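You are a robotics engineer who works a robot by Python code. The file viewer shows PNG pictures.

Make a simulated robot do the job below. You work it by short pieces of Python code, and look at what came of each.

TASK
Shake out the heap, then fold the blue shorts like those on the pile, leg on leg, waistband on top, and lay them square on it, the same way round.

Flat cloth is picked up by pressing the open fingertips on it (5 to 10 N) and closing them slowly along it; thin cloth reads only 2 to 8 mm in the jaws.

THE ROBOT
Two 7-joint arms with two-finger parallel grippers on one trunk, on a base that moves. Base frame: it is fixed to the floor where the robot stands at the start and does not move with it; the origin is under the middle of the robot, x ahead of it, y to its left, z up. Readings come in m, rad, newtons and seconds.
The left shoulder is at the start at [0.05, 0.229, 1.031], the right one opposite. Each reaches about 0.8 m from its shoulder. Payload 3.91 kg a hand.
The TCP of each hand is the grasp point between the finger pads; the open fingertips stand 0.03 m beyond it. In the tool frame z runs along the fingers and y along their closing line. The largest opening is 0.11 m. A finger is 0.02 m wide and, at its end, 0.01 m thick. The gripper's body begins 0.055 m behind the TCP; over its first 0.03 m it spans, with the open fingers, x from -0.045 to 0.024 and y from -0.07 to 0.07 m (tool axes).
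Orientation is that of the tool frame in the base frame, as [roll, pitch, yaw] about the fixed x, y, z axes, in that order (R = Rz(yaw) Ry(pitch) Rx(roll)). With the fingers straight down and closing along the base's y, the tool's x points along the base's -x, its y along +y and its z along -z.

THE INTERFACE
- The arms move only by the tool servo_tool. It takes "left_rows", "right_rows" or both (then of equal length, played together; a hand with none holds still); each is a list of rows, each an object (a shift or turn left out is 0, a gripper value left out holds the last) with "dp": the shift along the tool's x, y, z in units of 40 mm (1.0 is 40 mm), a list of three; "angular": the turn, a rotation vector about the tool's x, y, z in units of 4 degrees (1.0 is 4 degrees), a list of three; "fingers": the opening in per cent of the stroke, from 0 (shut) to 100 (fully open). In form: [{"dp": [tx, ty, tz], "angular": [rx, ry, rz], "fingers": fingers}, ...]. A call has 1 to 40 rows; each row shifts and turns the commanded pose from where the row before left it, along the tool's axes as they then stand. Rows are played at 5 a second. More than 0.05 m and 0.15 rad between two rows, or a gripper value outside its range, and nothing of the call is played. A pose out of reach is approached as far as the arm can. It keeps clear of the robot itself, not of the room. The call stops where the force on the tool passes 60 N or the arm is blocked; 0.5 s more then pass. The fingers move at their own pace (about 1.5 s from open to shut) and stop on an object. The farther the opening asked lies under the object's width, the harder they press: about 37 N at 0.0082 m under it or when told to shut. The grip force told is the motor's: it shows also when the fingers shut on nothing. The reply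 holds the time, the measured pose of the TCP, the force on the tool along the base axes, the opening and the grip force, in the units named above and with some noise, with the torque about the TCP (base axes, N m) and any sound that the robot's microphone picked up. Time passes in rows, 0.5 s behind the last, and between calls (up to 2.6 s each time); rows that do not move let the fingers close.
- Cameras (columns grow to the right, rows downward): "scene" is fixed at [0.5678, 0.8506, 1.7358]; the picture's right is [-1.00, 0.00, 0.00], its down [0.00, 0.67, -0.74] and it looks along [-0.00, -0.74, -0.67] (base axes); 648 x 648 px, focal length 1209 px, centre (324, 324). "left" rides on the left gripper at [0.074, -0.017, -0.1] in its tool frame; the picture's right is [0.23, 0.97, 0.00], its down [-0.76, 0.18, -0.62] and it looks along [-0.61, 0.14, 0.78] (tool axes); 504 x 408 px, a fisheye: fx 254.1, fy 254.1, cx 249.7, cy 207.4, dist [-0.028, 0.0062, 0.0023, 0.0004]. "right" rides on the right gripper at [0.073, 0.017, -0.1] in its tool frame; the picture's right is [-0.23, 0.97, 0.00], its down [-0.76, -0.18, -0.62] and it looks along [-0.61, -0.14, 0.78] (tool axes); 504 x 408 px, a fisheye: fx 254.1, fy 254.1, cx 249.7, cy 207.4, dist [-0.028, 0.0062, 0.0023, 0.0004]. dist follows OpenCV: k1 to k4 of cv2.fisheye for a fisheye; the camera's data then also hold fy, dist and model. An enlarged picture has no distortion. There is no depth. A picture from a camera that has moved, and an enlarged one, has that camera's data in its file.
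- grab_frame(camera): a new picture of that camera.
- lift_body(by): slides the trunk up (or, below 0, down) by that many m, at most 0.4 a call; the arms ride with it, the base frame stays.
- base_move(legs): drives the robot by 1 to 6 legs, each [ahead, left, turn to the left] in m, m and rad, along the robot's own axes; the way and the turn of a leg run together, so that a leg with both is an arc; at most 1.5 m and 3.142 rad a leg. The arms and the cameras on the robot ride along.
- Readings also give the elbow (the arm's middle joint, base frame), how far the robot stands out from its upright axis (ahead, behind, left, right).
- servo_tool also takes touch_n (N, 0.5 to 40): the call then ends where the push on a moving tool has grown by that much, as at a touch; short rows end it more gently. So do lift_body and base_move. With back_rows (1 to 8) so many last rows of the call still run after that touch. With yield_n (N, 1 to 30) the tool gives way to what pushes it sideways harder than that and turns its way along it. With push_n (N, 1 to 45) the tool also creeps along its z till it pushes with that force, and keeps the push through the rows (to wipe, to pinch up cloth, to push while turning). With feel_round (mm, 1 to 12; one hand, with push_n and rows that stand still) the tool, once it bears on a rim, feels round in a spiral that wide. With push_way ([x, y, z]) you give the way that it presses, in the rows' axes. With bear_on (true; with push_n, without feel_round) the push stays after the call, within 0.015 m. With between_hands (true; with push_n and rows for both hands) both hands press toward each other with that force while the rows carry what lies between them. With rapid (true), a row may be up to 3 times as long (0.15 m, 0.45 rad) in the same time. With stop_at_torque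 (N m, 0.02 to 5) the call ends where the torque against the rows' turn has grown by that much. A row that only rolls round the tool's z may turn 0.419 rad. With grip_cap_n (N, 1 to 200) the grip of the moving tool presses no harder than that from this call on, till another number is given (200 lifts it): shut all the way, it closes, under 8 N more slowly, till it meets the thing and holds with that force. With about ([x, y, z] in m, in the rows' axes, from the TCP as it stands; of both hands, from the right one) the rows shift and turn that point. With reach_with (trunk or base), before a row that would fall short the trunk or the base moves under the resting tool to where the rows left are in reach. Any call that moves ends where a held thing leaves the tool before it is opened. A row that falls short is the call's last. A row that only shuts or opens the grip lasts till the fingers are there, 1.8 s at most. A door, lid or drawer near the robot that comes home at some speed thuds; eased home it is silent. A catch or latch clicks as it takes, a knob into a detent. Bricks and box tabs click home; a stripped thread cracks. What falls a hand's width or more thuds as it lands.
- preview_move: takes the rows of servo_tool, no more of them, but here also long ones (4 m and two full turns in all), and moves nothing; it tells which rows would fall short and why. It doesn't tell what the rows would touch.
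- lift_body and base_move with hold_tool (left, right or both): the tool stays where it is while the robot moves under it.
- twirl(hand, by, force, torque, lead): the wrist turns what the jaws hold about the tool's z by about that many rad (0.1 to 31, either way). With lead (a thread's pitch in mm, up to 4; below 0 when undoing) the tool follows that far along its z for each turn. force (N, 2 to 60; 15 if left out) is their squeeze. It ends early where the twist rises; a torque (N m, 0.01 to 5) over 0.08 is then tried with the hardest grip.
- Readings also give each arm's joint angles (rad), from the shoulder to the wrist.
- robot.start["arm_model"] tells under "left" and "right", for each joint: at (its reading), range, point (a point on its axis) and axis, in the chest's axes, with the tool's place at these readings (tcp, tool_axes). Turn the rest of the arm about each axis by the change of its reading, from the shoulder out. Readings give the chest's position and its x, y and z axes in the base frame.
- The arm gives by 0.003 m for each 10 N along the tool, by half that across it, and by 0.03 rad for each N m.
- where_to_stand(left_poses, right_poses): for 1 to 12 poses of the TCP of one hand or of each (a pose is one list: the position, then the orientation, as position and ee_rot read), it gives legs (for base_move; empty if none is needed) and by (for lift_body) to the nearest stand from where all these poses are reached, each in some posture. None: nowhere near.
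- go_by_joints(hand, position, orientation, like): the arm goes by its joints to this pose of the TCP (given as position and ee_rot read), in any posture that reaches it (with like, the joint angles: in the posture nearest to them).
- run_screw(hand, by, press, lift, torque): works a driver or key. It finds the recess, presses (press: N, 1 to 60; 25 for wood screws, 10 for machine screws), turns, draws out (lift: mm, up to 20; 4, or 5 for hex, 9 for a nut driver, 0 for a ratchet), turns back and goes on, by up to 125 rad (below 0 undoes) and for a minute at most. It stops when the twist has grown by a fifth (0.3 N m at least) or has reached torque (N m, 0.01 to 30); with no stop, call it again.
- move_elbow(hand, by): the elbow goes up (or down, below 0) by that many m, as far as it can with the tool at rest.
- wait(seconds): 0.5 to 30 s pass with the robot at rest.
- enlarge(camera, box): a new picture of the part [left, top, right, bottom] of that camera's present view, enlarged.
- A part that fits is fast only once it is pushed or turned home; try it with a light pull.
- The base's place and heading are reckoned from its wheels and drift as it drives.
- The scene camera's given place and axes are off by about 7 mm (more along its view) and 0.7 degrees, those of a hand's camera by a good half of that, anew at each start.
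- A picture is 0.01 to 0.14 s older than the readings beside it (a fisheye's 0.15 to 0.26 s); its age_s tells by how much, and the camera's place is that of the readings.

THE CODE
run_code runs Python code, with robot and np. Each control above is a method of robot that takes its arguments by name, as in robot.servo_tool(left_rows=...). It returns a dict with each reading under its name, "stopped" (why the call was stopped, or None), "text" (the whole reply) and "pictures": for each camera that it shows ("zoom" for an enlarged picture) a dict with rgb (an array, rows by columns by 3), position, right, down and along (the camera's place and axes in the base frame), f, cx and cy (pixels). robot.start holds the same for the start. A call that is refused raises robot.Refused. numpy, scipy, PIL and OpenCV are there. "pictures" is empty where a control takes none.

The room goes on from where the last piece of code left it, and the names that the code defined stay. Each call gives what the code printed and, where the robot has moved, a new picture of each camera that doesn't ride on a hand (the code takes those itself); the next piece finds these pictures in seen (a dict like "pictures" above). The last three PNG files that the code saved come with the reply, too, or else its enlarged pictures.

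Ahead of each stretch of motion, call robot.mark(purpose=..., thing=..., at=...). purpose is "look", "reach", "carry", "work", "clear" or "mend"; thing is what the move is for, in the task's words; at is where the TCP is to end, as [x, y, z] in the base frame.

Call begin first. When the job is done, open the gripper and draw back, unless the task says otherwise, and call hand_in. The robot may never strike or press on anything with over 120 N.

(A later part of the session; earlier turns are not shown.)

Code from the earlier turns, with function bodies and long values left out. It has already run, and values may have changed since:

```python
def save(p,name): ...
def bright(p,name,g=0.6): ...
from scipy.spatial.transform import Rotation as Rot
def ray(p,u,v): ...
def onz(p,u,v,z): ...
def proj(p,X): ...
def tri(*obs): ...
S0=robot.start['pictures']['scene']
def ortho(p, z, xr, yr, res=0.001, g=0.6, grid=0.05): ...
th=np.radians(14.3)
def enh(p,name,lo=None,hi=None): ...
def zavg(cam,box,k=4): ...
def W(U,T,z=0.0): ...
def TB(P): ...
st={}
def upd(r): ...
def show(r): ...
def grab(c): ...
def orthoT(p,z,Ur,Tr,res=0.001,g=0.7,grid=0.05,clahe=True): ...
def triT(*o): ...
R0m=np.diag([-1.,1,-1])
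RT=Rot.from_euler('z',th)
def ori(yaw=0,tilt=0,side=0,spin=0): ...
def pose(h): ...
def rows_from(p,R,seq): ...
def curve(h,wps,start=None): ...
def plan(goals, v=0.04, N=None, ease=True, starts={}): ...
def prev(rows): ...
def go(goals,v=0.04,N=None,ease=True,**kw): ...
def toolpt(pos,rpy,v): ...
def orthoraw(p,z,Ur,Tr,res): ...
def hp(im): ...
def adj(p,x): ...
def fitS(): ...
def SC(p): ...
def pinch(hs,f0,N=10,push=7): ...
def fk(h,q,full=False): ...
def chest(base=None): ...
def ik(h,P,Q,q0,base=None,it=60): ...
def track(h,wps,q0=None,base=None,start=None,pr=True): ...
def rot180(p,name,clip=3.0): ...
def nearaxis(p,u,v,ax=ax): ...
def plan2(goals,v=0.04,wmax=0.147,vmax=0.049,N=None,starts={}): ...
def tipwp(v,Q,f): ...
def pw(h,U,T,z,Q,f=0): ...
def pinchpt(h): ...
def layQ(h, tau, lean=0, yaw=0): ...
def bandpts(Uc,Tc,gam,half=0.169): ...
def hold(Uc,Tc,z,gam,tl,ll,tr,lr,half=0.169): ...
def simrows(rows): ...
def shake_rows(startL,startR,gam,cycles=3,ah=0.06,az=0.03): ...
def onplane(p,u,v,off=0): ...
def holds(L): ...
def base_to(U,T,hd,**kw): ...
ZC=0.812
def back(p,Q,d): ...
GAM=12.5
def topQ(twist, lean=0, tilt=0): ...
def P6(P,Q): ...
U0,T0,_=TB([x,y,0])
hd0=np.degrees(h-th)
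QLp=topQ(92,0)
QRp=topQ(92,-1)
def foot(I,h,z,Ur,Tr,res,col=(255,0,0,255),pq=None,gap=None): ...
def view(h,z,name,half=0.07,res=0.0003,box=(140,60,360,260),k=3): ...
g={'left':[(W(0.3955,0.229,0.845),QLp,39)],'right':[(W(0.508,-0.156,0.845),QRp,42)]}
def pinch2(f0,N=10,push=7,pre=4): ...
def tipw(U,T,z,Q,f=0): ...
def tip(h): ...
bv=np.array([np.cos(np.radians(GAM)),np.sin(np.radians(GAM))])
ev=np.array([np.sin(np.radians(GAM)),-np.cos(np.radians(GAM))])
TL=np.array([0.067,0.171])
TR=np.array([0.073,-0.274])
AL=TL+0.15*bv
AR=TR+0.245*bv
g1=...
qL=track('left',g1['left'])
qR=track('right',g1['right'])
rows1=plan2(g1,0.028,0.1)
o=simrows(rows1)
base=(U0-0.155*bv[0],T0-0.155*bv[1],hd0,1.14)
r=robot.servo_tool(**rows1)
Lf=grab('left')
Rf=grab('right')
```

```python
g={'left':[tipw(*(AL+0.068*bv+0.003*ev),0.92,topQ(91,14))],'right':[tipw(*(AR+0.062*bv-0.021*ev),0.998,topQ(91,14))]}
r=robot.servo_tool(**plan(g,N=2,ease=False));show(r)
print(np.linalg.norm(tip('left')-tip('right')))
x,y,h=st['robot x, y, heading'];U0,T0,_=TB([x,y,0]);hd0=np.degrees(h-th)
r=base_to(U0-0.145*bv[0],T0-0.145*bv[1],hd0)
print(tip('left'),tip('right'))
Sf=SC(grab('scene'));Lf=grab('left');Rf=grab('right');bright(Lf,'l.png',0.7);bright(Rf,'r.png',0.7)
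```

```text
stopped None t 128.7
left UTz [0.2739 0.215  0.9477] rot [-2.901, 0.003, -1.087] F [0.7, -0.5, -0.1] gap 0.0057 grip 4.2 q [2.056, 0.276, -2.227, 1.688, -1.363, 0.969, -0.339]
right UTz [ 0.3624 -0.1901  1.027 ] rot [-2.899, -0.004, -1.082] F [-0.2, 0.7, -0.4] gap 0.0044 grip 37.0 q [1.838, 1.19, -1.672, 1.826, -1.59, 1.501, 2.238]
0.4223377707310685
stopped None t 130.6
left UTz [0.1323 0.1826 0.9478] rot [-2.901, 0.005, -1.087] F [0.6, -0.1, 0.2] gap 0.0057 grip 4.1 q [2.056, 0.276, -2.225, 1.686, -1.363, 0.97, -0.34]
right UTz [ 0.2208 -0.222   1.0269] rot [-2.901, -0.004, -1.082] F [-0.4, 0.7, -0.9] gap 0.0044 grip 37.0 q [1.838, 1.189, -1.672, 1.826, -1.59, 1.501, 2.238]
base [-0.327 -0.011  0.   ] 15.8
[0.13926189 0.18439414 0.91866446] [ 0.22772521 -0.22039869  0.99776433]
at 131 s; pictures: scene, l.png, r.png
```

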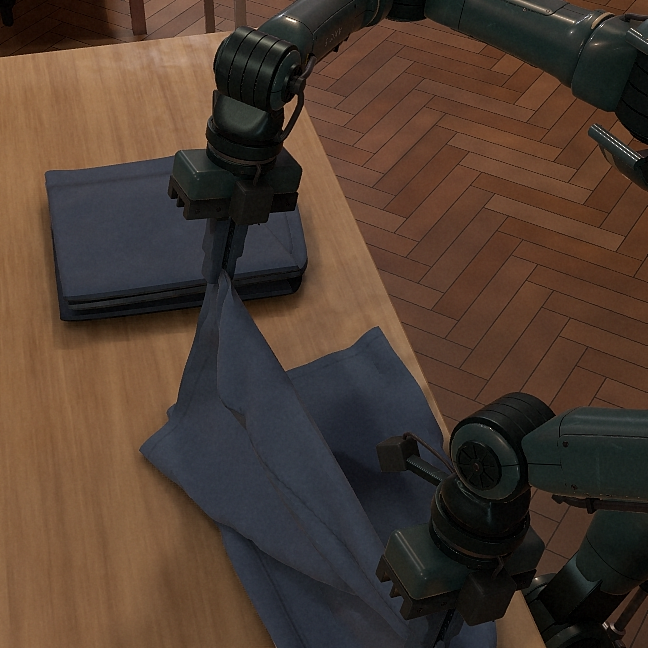

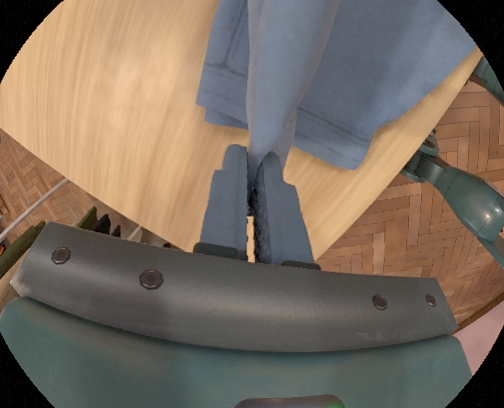

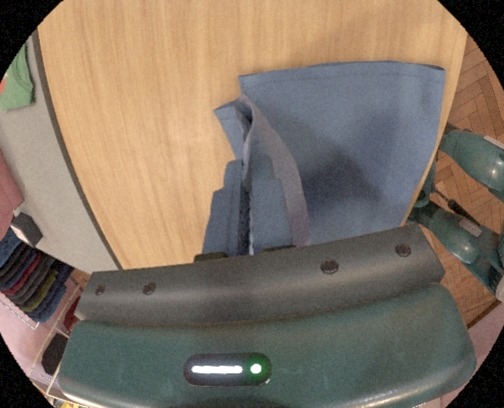

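```python
zs=SC(zavg('scene',[120,260,470,610],3));enh(zs,'z1.png')
zl=zavg('left',[170,0,390,200],2);enh(zl,'z2.png')
zr=zavg('right',[190,50,380,250],4);enh(zr,'z3.png')
for nm,p,uv in[('near waist',Lf,(357,169)),('band base',Lf,(377,129)),('fold top',Lf,(196,103)),('fold bot',Lf,(205,121)),('near hem',Rf,(446,68)),('near in',Rf,(239,76)),('near hem',Sf,(377,326)),('far in',Sf,(139,448)),('far in',Rf,(215,107))]:
    print(nm,TB(onz(p,*uv,ZC)).round(3))
print(triT((Sf,139,448),(Rf,215,107)))
```

```text
near waist [0.042 0.18  0.812]
band base [0.052 0.134 0.812]
fold top [0.218 0.207 0.812]
fold bot [0.201 0.221 0.812]
near hem [ 0.029 -0.297  0.812]
near in [ 0.285 -0.237  0.812]
near hem [ 0.029 -0.313  0.812]
far in [ 0.321 -0.19   0.812]
far in [ 0.319 -0.192  0.812]
(array([ 0.3201, -0.1912,  0.8101]), array([0.0004, 0.0004]))
at 131 s; pictures: z1.png, z2.png, z3.png
```

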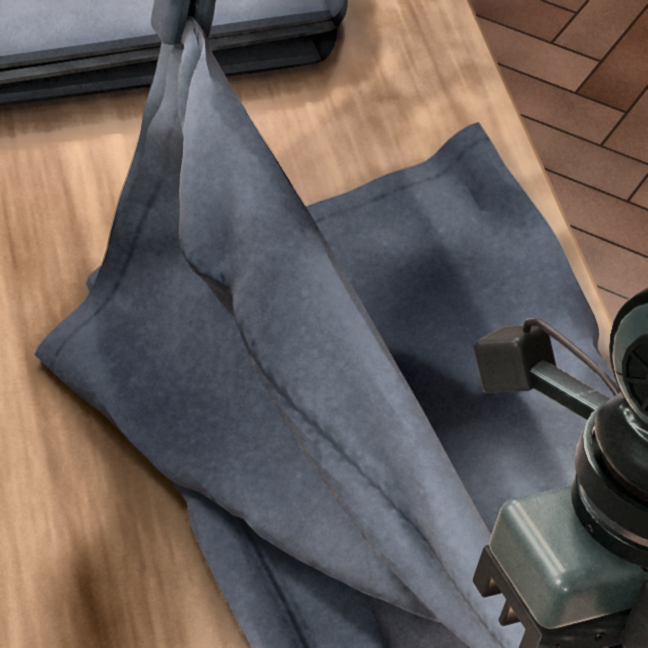

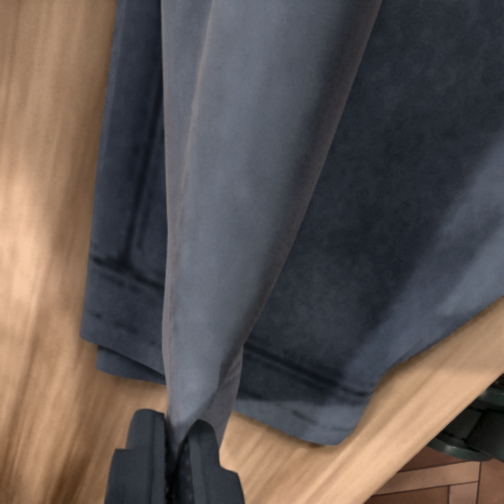

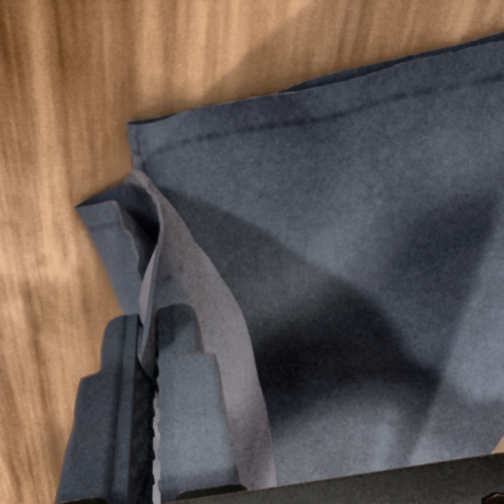

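```python
TL=np.array([0.076,0.171]);TR=np.array([0.08,-0.251])
g2={'left':[tipw(*(TL+0.028*bv),0.885,topQ(90,26)),tipw(*TL,0.845,topQ(90,35))],
    'right':[tipw(*(TR+0.055*bv-0.004*ev),0.925,topQ(90,24,-4)),tipw(*TR,0.848,topQ(90,32,-8))]}
qL=track('left',g2['left']);qR=track('right',g2['right'])
rows2=plan2(g2,0.025,0.1);o=simrows(rows2);print(np.linalg.norm(o['left']-o['right'],axis=1).round(3));p_=prev(rows2)
if 'every row' in p_['text']:
    r=robot.servo_tool(**rows2);show(r);print(np.linalg.norm(tip('left')-tip('right')))
    Sg=SC(grab('scene'));Lg=grab('left');Rg=grab('right');bright(Lg,'l.png',0.7);bright(Rg,'r.png',0.7)
    orthoT(Sg,0.818,(-0.05,0.4),(-0.38,0.2),res=0.0008).save('o1.png')
```

```text
left [0.09 0.17 0.91] q [ 2.01  0.32 -2.25  2.   -1.92  0.95  0.17] err 0.000 elbow [-0.1   0.38  1.26]
left [0.06 0.17 0.87] q [ 1.83  0.33 -2.25  2.14 -2.36  1.14  0.49] err 0.000 elbow [-0.09  0.38  1.2 ]
right [ 0.12 -0.24  0.95] q [ 1.71  1.59 -1.77  2.34 -1.88  1.2   2.45] err 0.000 elbow [-0.12 -0.51  1.14]
right [ 0.07 -0.26  0.87] q [ 1.52  1.82 -2.04  2.48 -2.4   0.8   2.62] err 0.000 elbow [-0.2  -0.53  1.13]
[0.422 0.42  0.418 0.417 0.417 0.417 0.418 0.42  0.422 0.424 0.425]
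every row is in reach
stopped None t 134.5
left UTz [0.0584 0.1669 0.8696] rot [-2.531, 0.002, -1.107] F [0.6, -0.2, 0.2] gap 0.0057 grip 3.5 q [1.838, 0.321, -2.265, 2.142, -2.361, 1.129, 0.503]
right UTz [ 0.0653 -0.2577  0.8729] rot [-2.588, 0.138, -1.099] F [-0.2, 0.6, -0.1] gap 0.0044 grip 37.1 q [1.497, 1.808, -2.018, 2.475, -2.396, 0.794, 2.616]
0.4214100447184349
at 135 s; pictures: scene, l.png, r.png, o1.png
```

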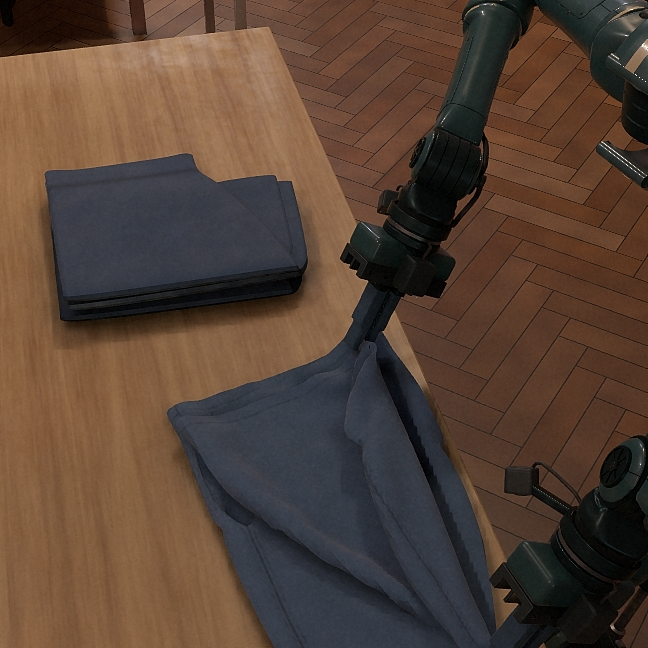

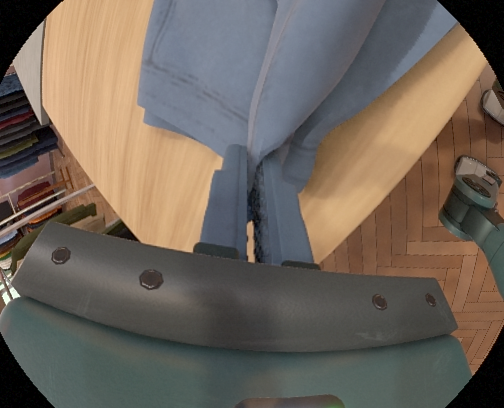

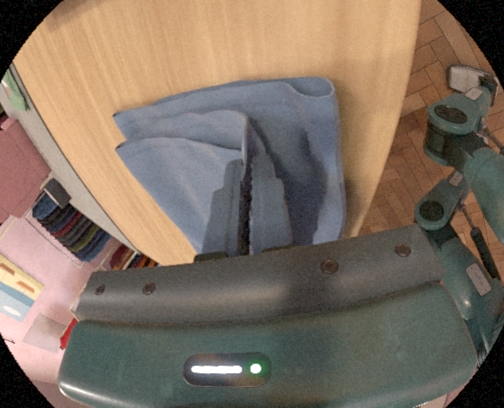

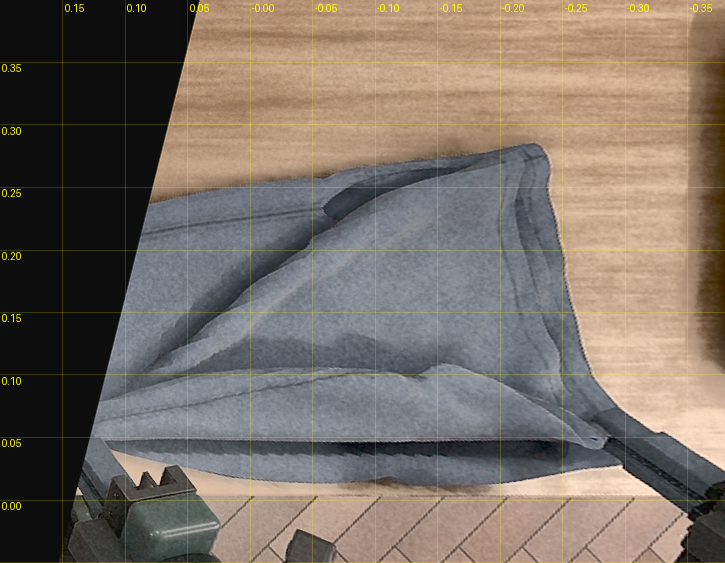

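```python
for nm,p,uv in[('near waist',Lg,(300,192)),('band base',Lg,(320,142)),('fold top',Lg,(138,103)),('fold bot',Lg,(144,123)),('near hem',Rg,(332,79)),('near in',Rg,(113,115)),('top in',Rg,(116,149))]:
    print(nm,TB(onz(p,*uv,ZC)).round(3))
b2=np.array([0.987,0.16]);rL,rR=0.152,0.22
AL=TL+0.154*b2;AR=TR+0.222*b2+np.array([0,0.002])
def arcw(h,thd,Q,r=None,dz=0.0):
    A,r0=(AL,rL) if h=='left' else (AR,rR);r=r or r0;a=np.radians(thd)
    return tipw(*(A-r*np.cos(a)*b2),0.812+r*np.sin(a)+dz,Q)
g={'left':[arcw('left',a,topQ(90,l)) for a,l in[(35,28),(65,18),(96,8)]],'right':[arcw('right',a,topQ(90,l,s)) for a,l,s in[(33,26,-5),(65,18,0),(96,8,0)]]}
rows=plan2(g,0.035,0.1);o=simrows(rows);print(np.linalg.norm(o['left']-o['right'],axis=1).round(3));p_=prev(rows)
if 'every row' in p_['text']:
    robot.mark(purpose='mend',thing='blue shorts (take the pleat out of the top leg)',at=g['right'][-1][0].tolist())
    r=robot.servo_tool(**rows);show(r);print(np.linalg.norm(tip('left')-tip('right')))
    Sg=SC(grab('scene'));Lg2=grab('left');Rg2=grab('right');bright(Lg2,'l.png',0.7);bright(Rg2,'r.png',0.7)
    enh(SC(zavg('scene',[60,260,448,648],1)),'z1.png')
```

```text
near waist [0.046 0.181 0.812]
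band base [0.054 0.143 0.812]
fold top [0.237 0.219 0.812]
fold bot [0.219 0.235 0.812]
near hem [ 0.044 -0.301  0.812]
near in [ 0.281 -0.242  0.812]
top in [ 0.32  -0.18   0.812]
[0.424 0.423 0.423 0.422 0.422 0.422 0.422 0.422 0.421 0.421 0.422 0.422
 0.422]
every row is in reach
stopped None t 137.6
left UTz [0.2394 0.1983 0.9927] rot [-3.002, 0.0, -1.099] F [0.9, -1.4, 0.1] gap 0.0057 grip 3.8 q [1.829, 0.11, -1.958, 0.949, -1.244, 1.337, -0.84]
right UTz [ 0.3174 -0.2121  1.0611] rot [-2.999, 0.0, -1.106] F [-0.7, 1.7, -1.1] gap 0.0044 grip 36.8 q [1.796, 0.855, -1.583, 1.208, -1.546, 1.639, 1.979]
0.4233893126456671
at 139 s; pictures: scene, l.png, r.png, z1.png
```

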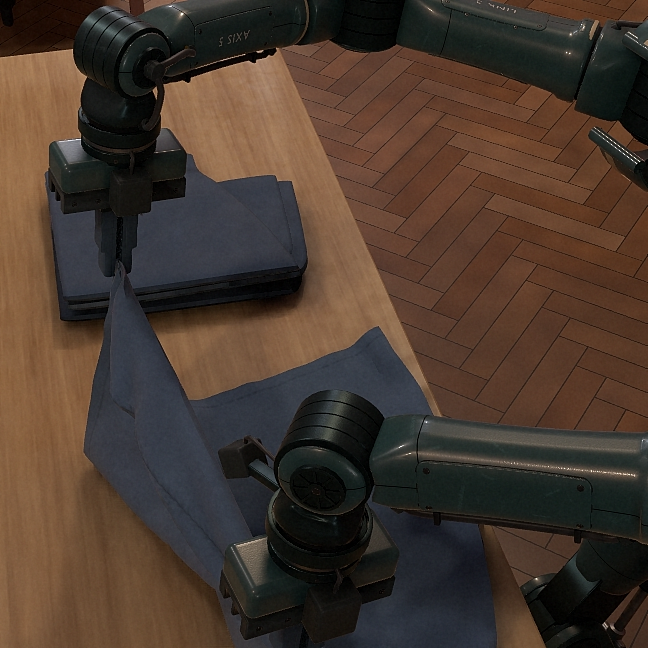

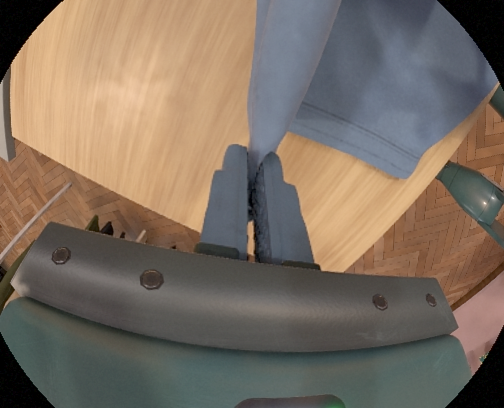

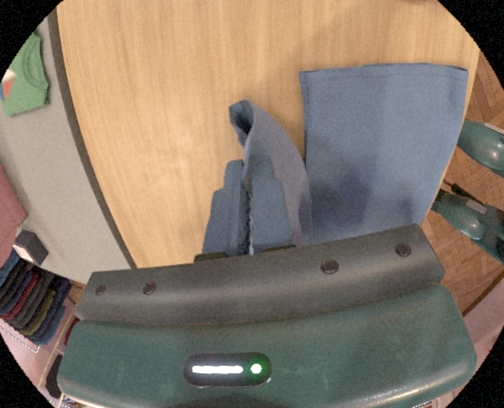

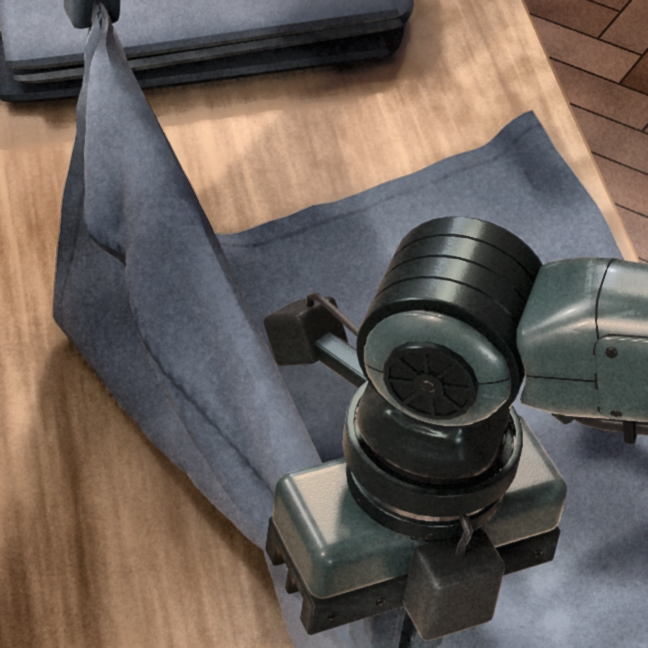

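```python
zr=zavg('right',[200,70,330,200],5);enh(zr,'z1.png')
print('inner corner',triT((Sg,84,452),(Rg2,231,106)),triT((Sg,84,452),(Rg2,246,101)))
for nm,p,uv in[('near waist',Lg2,(404,179)),('band base',Lg2,(421,155)),('band top mid',Lg2,(289,131)),('near hem',Rg2,(468,69)),('near in',Rg2,(301,73))]:
    print(nm,TB(onz(p,*uv,ZC)).round(3))
orthoT(Lg2,ZC,(0.0,0.3),(0.0,0.3),res=0.0005).save('o1.png')
print(tip('left'),tip('right'))
```

```text
inner corner (array([ 0.3768, -0.1848,  0.826 ]), array([0.001, 0.001])) (array([ 0.3672, -0.1907,  0.8174]), array([0.009, 0.009]))
near waist [0.042 0.182 0.812]
band base [0.046 0.141 0.812]
band top mid [0.209 0.212 0.812]
near hem [ 0.026 -0.296  0.812]
near in [ 0.284 -0.233  0.812]
[0.24351861 0.19924616 0.96299182] [ 0.32154175 -0.21122991  1.03140447]
at 139 s; pictures: z1.png, o1.png
```

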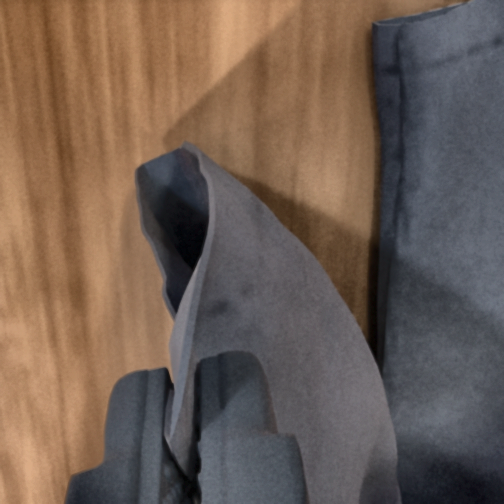

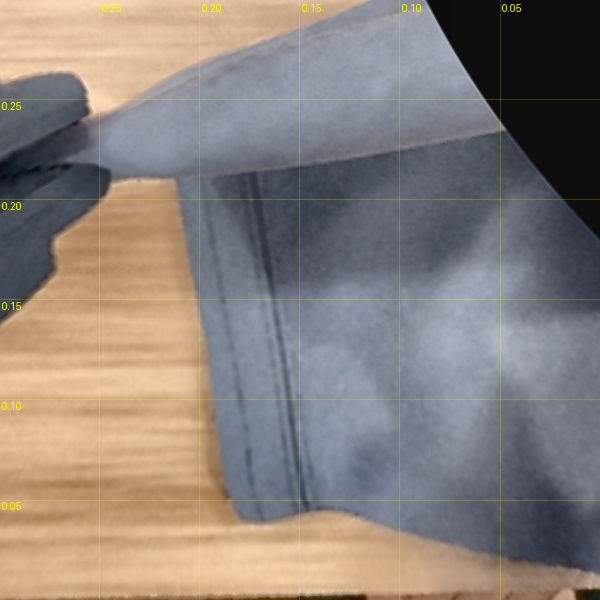

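```python
TL=np.array([0.078,0.173]);TR=np.array([0.08,-0.250])
g={'left':[arcw('left',a,topQ(90,l),r=r_) for a,l,r_ in[(72,16,0.156),(50,24,0.155),(27,32,0.154)]]+[tipw(*TL,0.828,topQ(90,36))],
   'right':[arcw('right',a,topQ(90,l,s),r=r_) for a,l,s,r_ in[(72,16,0,0.229),(50,24,-3,0.228),(26,30,-6,0.224)]]+[tipw(*TR,0.828,topQ(90,32,-9))]}
rows=plan2(g,0.028,0.1);o=simrows(rows);print(np.linalg.norm(o['left']-o['right'],axis=1).round(3));p_=prev(rows)
if 'every row' in p_['text']:
    robot.mark(purpose='work',thing='blue shorts (fold leg on leg)',at=g['right'][-1][0].tolist())
    r=robot.servo_tool(**rows);show(r);print(np.linalg.norm(tip('left')-tip('right')))
    Sg=SC(grab('scene'));Lg=grab('left');Rg=grab('right');bright(Lg,'l.png',0.7);bright(Rg,'r.png',0.7)
    orthoT(Sg,0.818,(-0.05,0.4),(-0.38,0.2),res=0.0008).save('o1.png')
```

```text
[0.424 0.423 0.423 0.423 0.423 0.423 0.423 0.423 0.423 0.423 0.422 0.423
 0.424 0.424 0.425 0.426]
every row is in reach
stopped None t 142.7
left UTz [0.0605 0.169  0.8518] rot [-2.512, -0.004, -1.105] F [0.9, -0.2, 0.6] gap 0.0057 grip 3.9 q [1.778, 0.321, -2.279, 2.117, -2.442, 1.141, 0.529]
right UTz [ 0.0648 -0.2566  0.8535] rot [-2.585, 0.159, -1.105] F [-0.1, 0.7, 0.1] gap 0.0044 grip 36.8 q [1.489, 1.778, -2.091, 2.44, -2.489, 0.73, 2.688]
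0.42200969579931097
at 143 s; pictures: scene, l.png, r.png, o1.png
```

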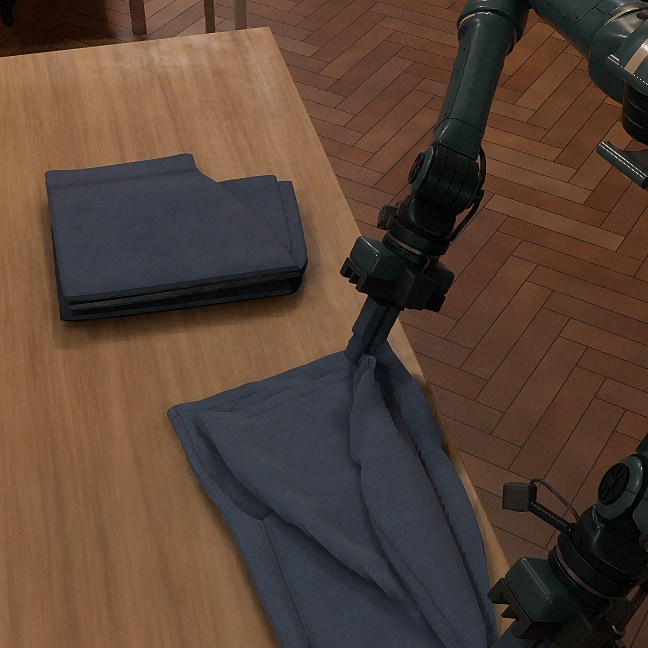

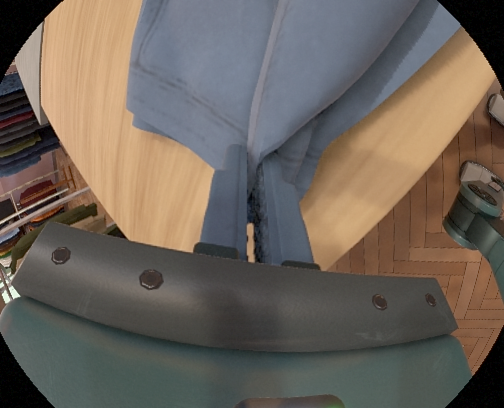

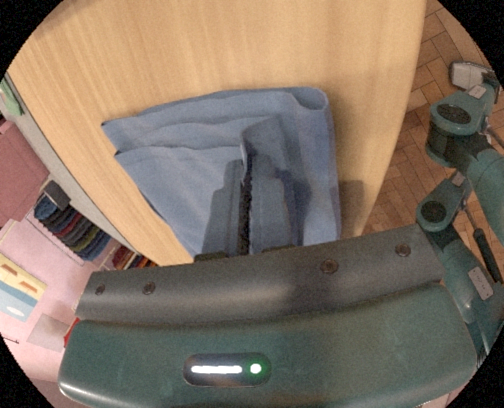

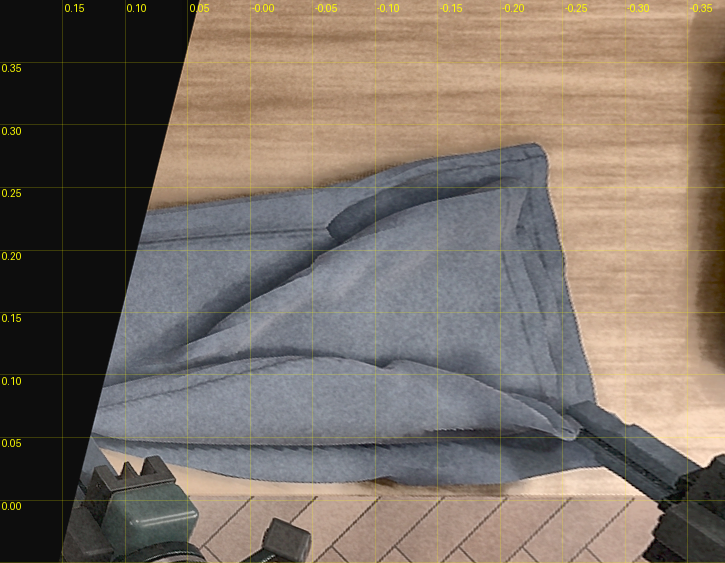

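```python
pr_,Qr=pose('right')
rel=rows_from(pr_,Qr,[(pr_+[0,0,0.002],Qr,15),(pr_+[0,0,0.005],Qr,25)])
g={'right':[(W(0.052,-0.268,0.885),topQ(90,24,-10),35),(W(0.075,-0.275,0.95),topQ(90,4,-4),40)]}
rows=plan2(g,0.03,0.12,starts={'right':(pr_+[0,0,0.005],Qr)});rows={'right_rows':rel+rows['right_rows']};p_=prev(rows)
if 'every row' in p_['text']:
    robot.mark(purpose='mend',thing='blue shorts (regrip the top leg at its side seam)',at=W(0.075,-0.275,0.95).tolist())
    r=robot.servo_tool(**rows);show(r)
    Sg=SC(grab('scene'));Rg=grab('right');bright(Rg,'r.png',0.7)
    enh(SC(zavg('scene',[270,300,490,520],3)),'z1.png')
    zr=zavg('right',[170,20,380,230],5);enh(zr,'z2.png')
```

```text
every row is in reach
stopped None t 145.0
left UTz [0.0605 0.1691 0.852 ] rot [-2.512, -0.002, -1.105] F [0.5, 0.4, 0.5] gap 0.0057 grip 3.5 q [1.778, 0.321, -2.279, 2.117, -2.438, 1.141, 0.527]
right UTz [ 0.0761 -0.276   0.9494] rot [-3.068, 0.07, -1.105] F [0.1, -0.4, 0.2] gap 0.0438 grip 0.1 q [1.59, 1.616, -1.595, 2.26, -1.569, 1.464, 2.271]
at 145 s; pictures: scene, r.png, z1.png, z2.png
```

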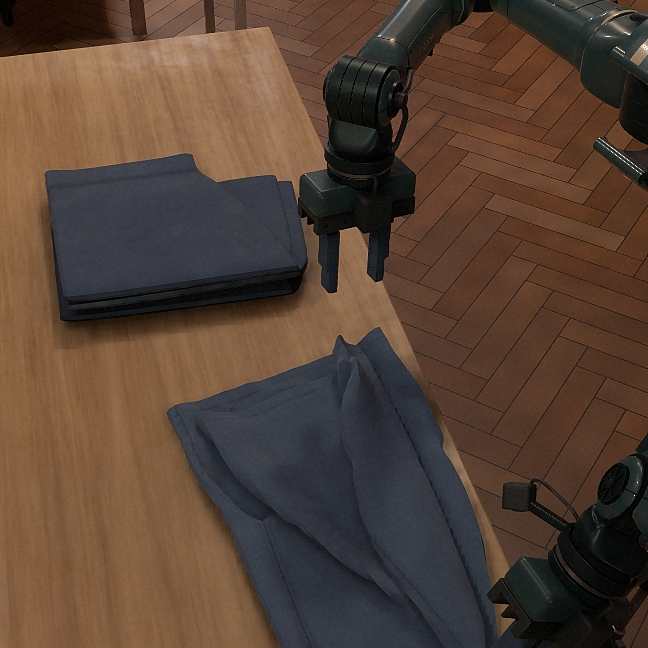

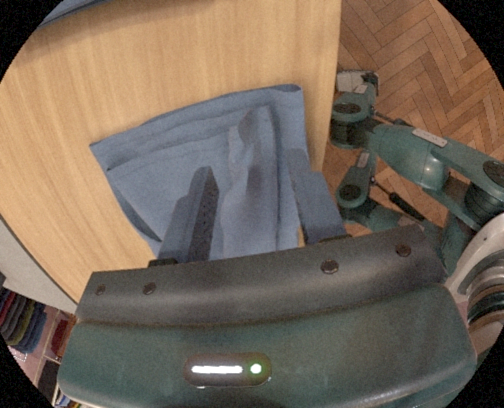

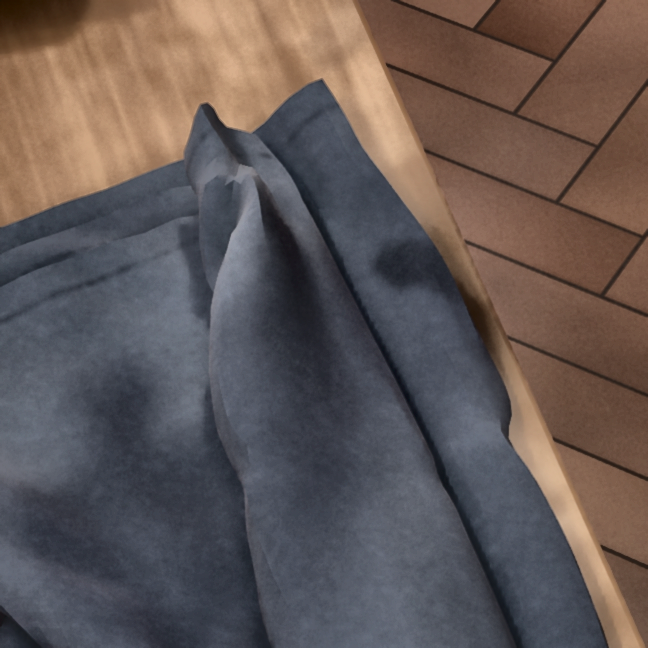

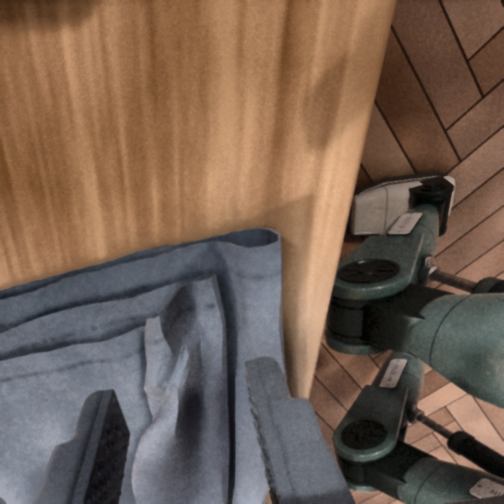

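```python
zr=zavg('right',[205,85,300,180],12);enh(zr,'z1.png')
zs=SC(zavg('scene',[300,310,408,418],5));enh(zs,'z2.png')
orthoT(zavg('right',[80,70,330,280],6),0.818,(-0.02,0.32),(-0.34,-0.05),res=0.0005,grid=0.02).save('o1.png')
```

```text
at 145 s; pictures: z1.png, z2.png, o1.png
```

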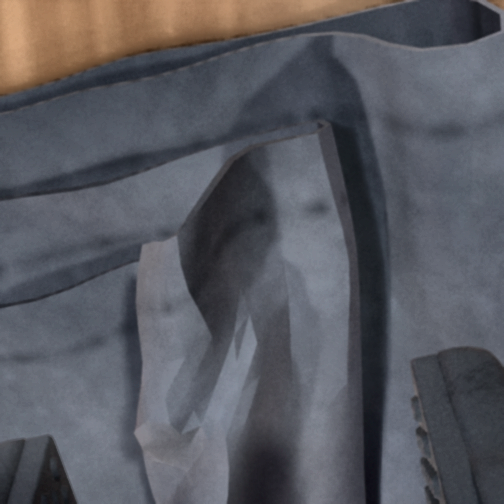

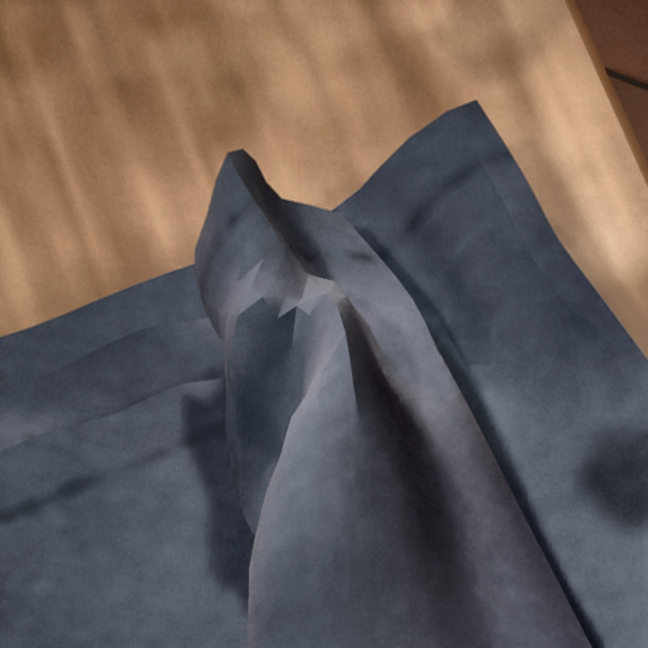

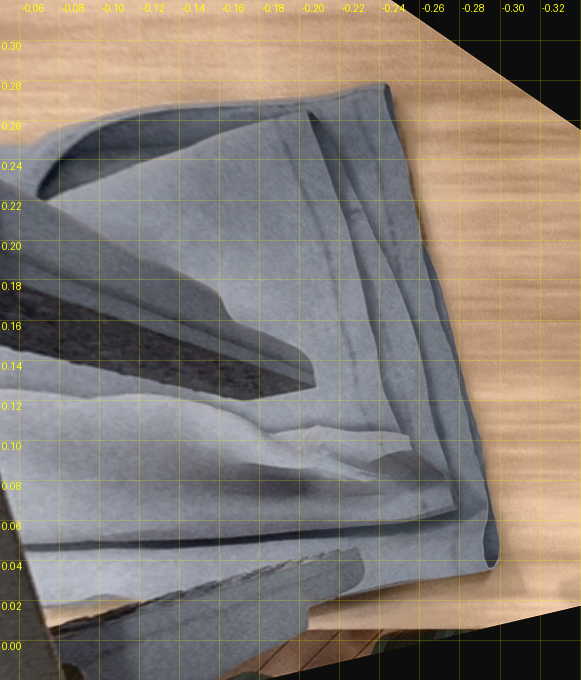

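```python
print('peak',triT((zr,178,236),(zs,240,150)),triT((zr,142,244),(zs,228,154)))
print('ridge end',triT((zr,322,124),(zs,333,211)))
print('knot',triT((zr,170,450),(zs,318,290)))
print('bottom corner',triT((Rg,302,87),(zs,476,101)))
Lg=zavg('left',[110,0,400,260],3);enh(Lg,'z1.png')
orthoT(Lg,0.822,(0.0,0.28),(0.0,0.28),res=0.0005,grid=0.02).save('o1.png')
```

```text
peak (array([ 0.0882, -0.2693,  0.8492]), array([0.0032, 0.0032])) (array([ 0.0926, -0.2679,  0.8506]), array([0.005, 0.005]))
ridge end (array([ 0.0655, -0.2784,  0.8207]), array([0.0014, 0.0014]))
knot (array([ 0.0884, -0.2265,  0.8528]), array([0.0064, 0.0064]))
bottom corner (array([ 0.0336, -0.2981,  0.8238]), array([0.0029, 0.0029]))
at 145 s; pictures: z1.png, o1.png
```

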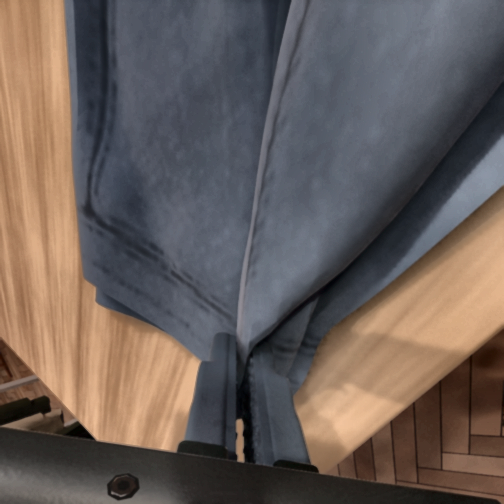

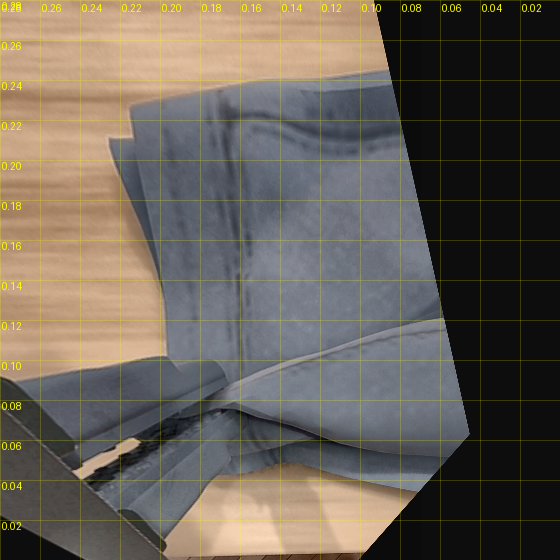

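```python
pl,Ql=pose('left');pr_,Qr=pose('right')
s0=pl+[0,0,0.011]
relL=rows_from(pl,Ql,[(pl+[0,0,0.003],Ql,18),(pl+[0,0,0.008],Ql,32),(s0,Ql,38)])
relR=[{}]*3
g={'left':[(s0+RT.apply([-0.035,-0.008,0.012]),Ql,38),(W(0.05,0.16,0.93),topQ(90,20),40),(W(0.12,0.16,0.98),topQ(90,4),40)],
   'right':[(W(0.08,-0.24,0.945),topQ(88,3,-3),45),(W(0.085,-0.18,0.93),topQ(84,1,-1),50),(W(0.09,-0.12,0.92),topQ(80,0,0),55)]}
rows=plan2(g,0.03,0.12,starts={'left':(s0,Ql)});rows={'left_rows':relL+rows['left_rows'],'right_rows':relR+rows['right_rows']};p_=prev(rows)
Rg_old=zavg('right',[170,90,350,270],5)
if 'every row' in p_['text']:
    robot.mark(purpose='mend',thing='blue shorts (turn out the flap along the side seam)',at=W(0.1,-0.1,0.855).tolist())
    r=robot.servo_tool(**rows);show(r)
    Sg=SC(grab('scene'));Rg=grab('right');Lg=grab('left');bright(Rg,'r.png',0.7);bright(Lg,'l.png',0.7)
    zr=zavg('right',[130,0,380,250],5);enh(zr,'z2.png')
```

```text
every row is in reach
stopped None t 148.0
left UTz [0.1206 0.1601 0.98  ] rot [-3.075, -0.003, -1.099] F [0.1, 0.5, 0.2] gap 0.0449 grip 0.1 q [1.941, 0.305, -1.969, 1.576, -1.267, 1.272, -0.452]
right UTz [ 0.0893 -0.1193  0.9199] rot [-3.14, 0.002, -1.276] F [0.2, -0.3, 0.3] gap 0.0607 grip 0.0 q [1.574, 1.0, -1.681, 2.138, -1.628, 1.478, 2.937]
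at 148 s; pictures: scene, r.png, l.png, z2.png
```

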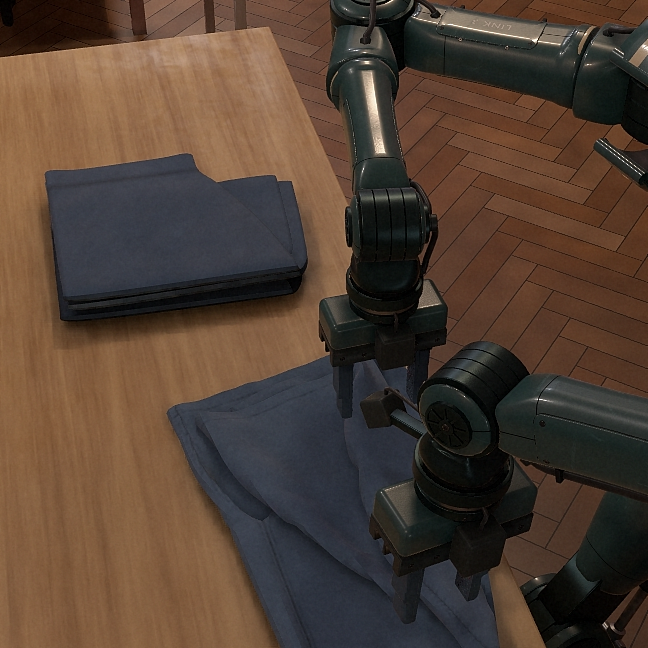

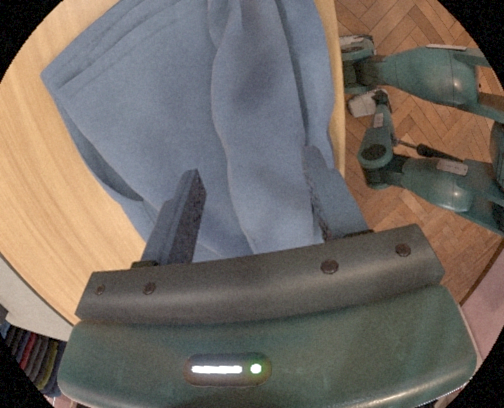

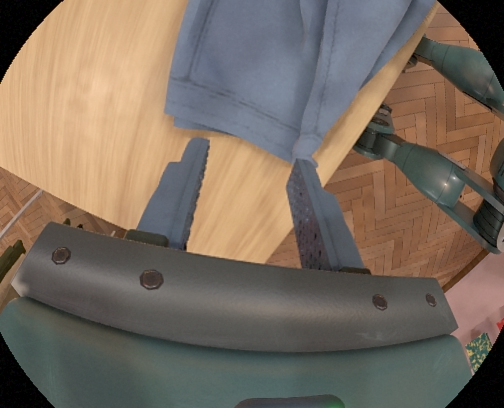

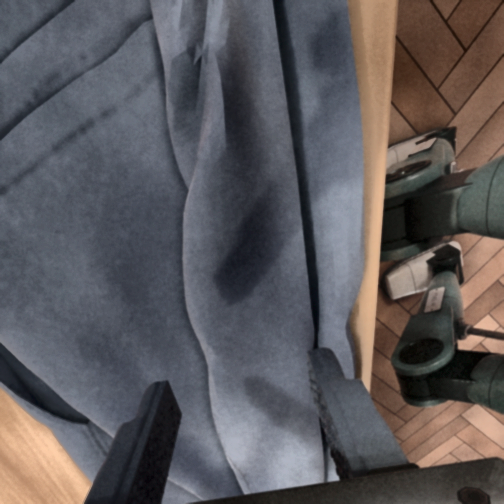

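```python
Sold=SC(dict(S0)); 
def sz(u,v,box,N=648): return box[0]+u*(box[2]-box[0])/N, box[1]+v*(box[3]-box[1])/N
print('junction',triT((zr,188,192),(zs,255,530)))
print('notch',triT((zr,205,355),(Sold,*sz(243,485,[270,300,490,520]))))
print('knot',triT((zr,200,50),(zs,318,290)))
enh(Rg_old,'z1.png')
Lz=zavg('left',[240,0,440,200],3);enh(Lz,'z2.png')
orthoT(zavg('right',[30,0,400,280],6),0.825,(-0.02,0.32),(-0.30,0.06),res=0.0005,grid=0.02).save('o1.png')
```

```text
junction (array([ 0.1011, -0.1896,  0.8312]), array([0.0017, 0.0017]))
notch (array([ 0.1139, -0.1048,  0.8224]), array([0.0008, 0.0008]))
knot (array([ 0.082 , -0.2264,  0.8518]), array([0.0002, 0.0002]))
at 148 s; pictures: z1.png, z2.png, o1.png
```

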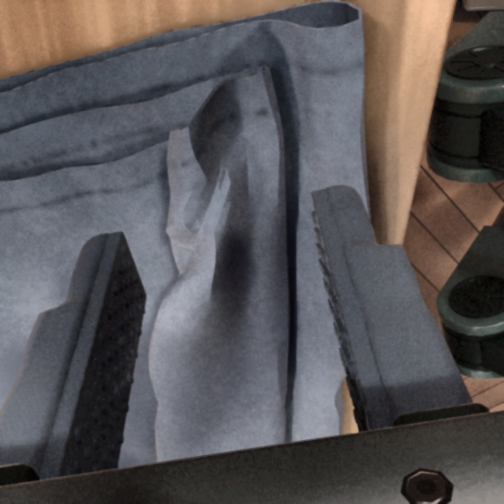

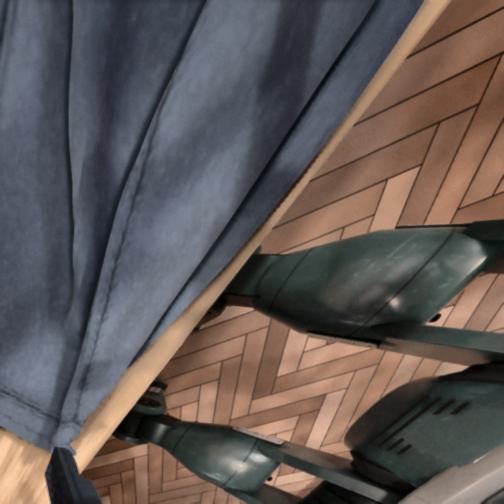

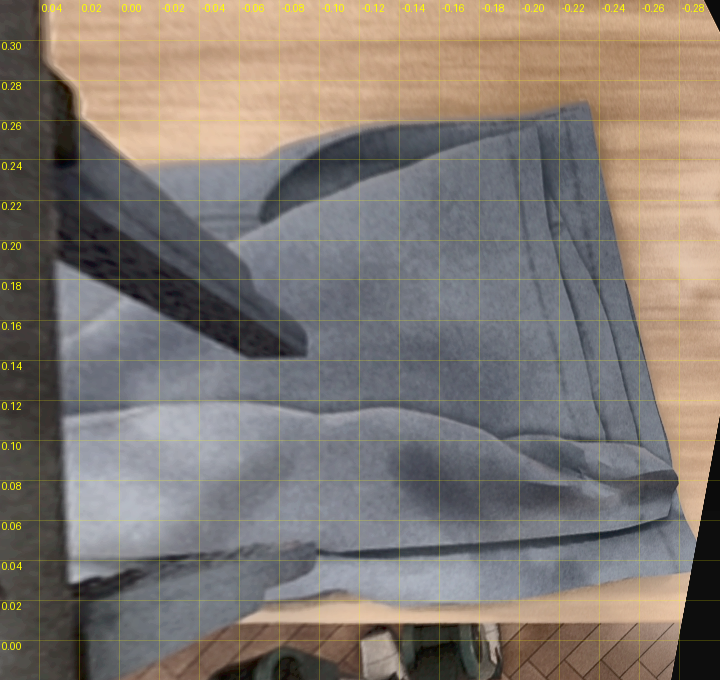

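```python
def flatQ(twist,lean=0,tilt=0,yaw=0):
    return RT*Rot.from_euler('z',yaw,degrees=True)*Rot.from_euler('x',-tilt,degrees=True)*Rot.from_euler('y',-lean,degrees=True)*Rot.from_euler('z',twist,degrees=True)*Rot.from_matrix(R0m)
Qk=flatQ(180,12)
g={'right':[tipw(0.115,-0.10,0.875,flatQ(140,6),100),tipw(0.141,-0.085,0.842,Qk,100)]}
track('right',g['right']+[tipw(0.139,-0.085,0.819,Qk,100),tipw(-0.005,-0.085,0.82,flatQ(180,8),100)])
rows=plan2(g,0.03,0.14);p_=prev(rows)
if 'every row' in p_['text']:
    r=robot.servo_tool(**rows);show(r)
    Rg=grab('right');bright(Rg,'r.png',0.7)
    Ur=(0.0,0.24);Tr=(-0.24,0.08)
    foot(orthoT(zavg('right',[60,20,440,280],4),0.821,Ur,Tr,res=0.0005,grid=0.02),'right',0.821,Ur,Tr,0.0005).save('o1.png')
```

```text
right [ 0.11 -0.1   0.9 ] q [ 1.57  0.92 -1.73  2.1  -1.76  1.42  2.16] err 0.000 elbow [ 0.04 -0.39  1.14]
right [ 0.13 -0.08  0.87] q [ 1.54  0.85 -1.82  2.03 -1.93  1.32  1.53] err 0.000 elbow [ 0.05 -0.37  1.13]
right [ 0.13 -0.08  0.85] q [ 1.5   0.84 -1.85  2.02 -1.98  1.28  1.54] err 0.000 elbow [ 0.05 -0.37  1.12]
right [-0.01 -0.09  0.85] q [ 1.44  0.82 -1.89  2.42 -2.08  1.42  1.95] err 0.000 elbow [ 0.05 -0.37  1.1 ]
every row is in reach
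stopped None t 151.2
left UTz [0.1205 0.1608 0.98  ] rot [-3.072, -0.002, -1.1] F [-0.2, 0.2, 0.0] gap 0.0449 grip 0.0 q [1.941, 0.307, -1.97, 1.581, -1.272, 1.269, -0.45]
right UTz [ 0.1347 -0.0854  0.8718] rot [-3.138, -0.206, 0.248] F [-0.2, -0.3, -0.4] gap 0.11 grip 0.0 q [1.543, 0.852, -1.819, 2.033, -1.922, 1.321, 1.522]
at 151 s; pictures: scene, r.png, o1.png
```

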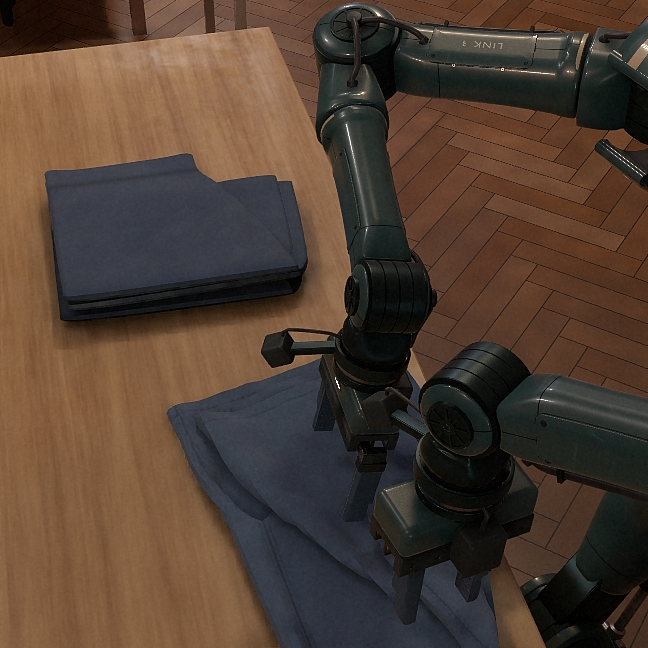

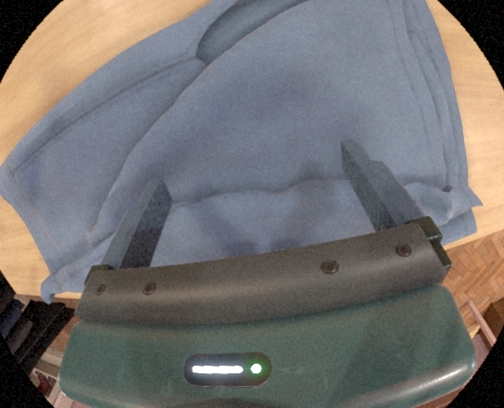

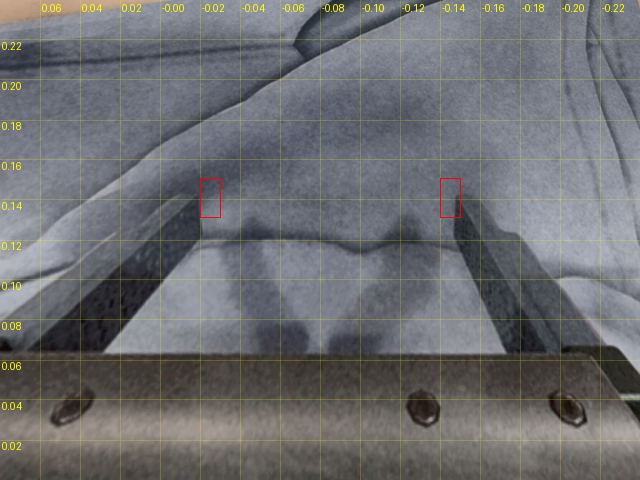

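```python
print('notch',triT((Rg,275,192),(zr,205,355)))
Qk=flatQ(180,12)
g={'right':[tipw(0.138,-0.085,0.8215,Qk,100),tipw(0.125,-0.085,0.8185,Qk,100),tipw(0.04,-0.085,0.8185,flatQ(180,10),100),tipw(-0.012,-0.085,0.819,flatQ(180,8),100)]}
rows=plan2(g,0.013,0.1);p_=prev(rows)
if 'every row' in p_['text']:
    robot.mark(purpose='mend',thing='blue shorts (rake the flap over)',at=g['right'][-1][0].tolist())
    r=robot.servo_tool(**rows);show(r)
    Rg=grab('right');bright(Rg,'r.png',0.7);Lg=grab('left');bright(Lg,'l.png',0.7)
    Sg=SC(grab('scene'));orthoT(Sg,0.818,(-0.08,0.4),(-0.38,0.2),res=0.0008).save('o1.png')
```

```text
notch (array([ 0.1133, -0.0987,  0.8149]), array([0.0027, 0.0027]))
every row is in reach
stopped None t 154.9
left UTz [0.1205 0.1606 0.9801] rot [-3.072, -0.002, -1.1] F [0.0, 0.2, 0.0] gap 0.0449 grip 0.2 q [1.943, 0.307, -1.97, 1.58, -1.271, 1.271, -0.45]
right UTz [-0.0167 -0.0853  0.8479] rot [3.138, -0.141, 0.253] F [0.2, 0.0, 0.1] gap 0.11 grip 0.1 q [1.431, 0.808, -1.899, 2.442, -2.1, 1.435, 1.979]
at 155 s; pictures: scene, r.png, l.png, o1.png
```

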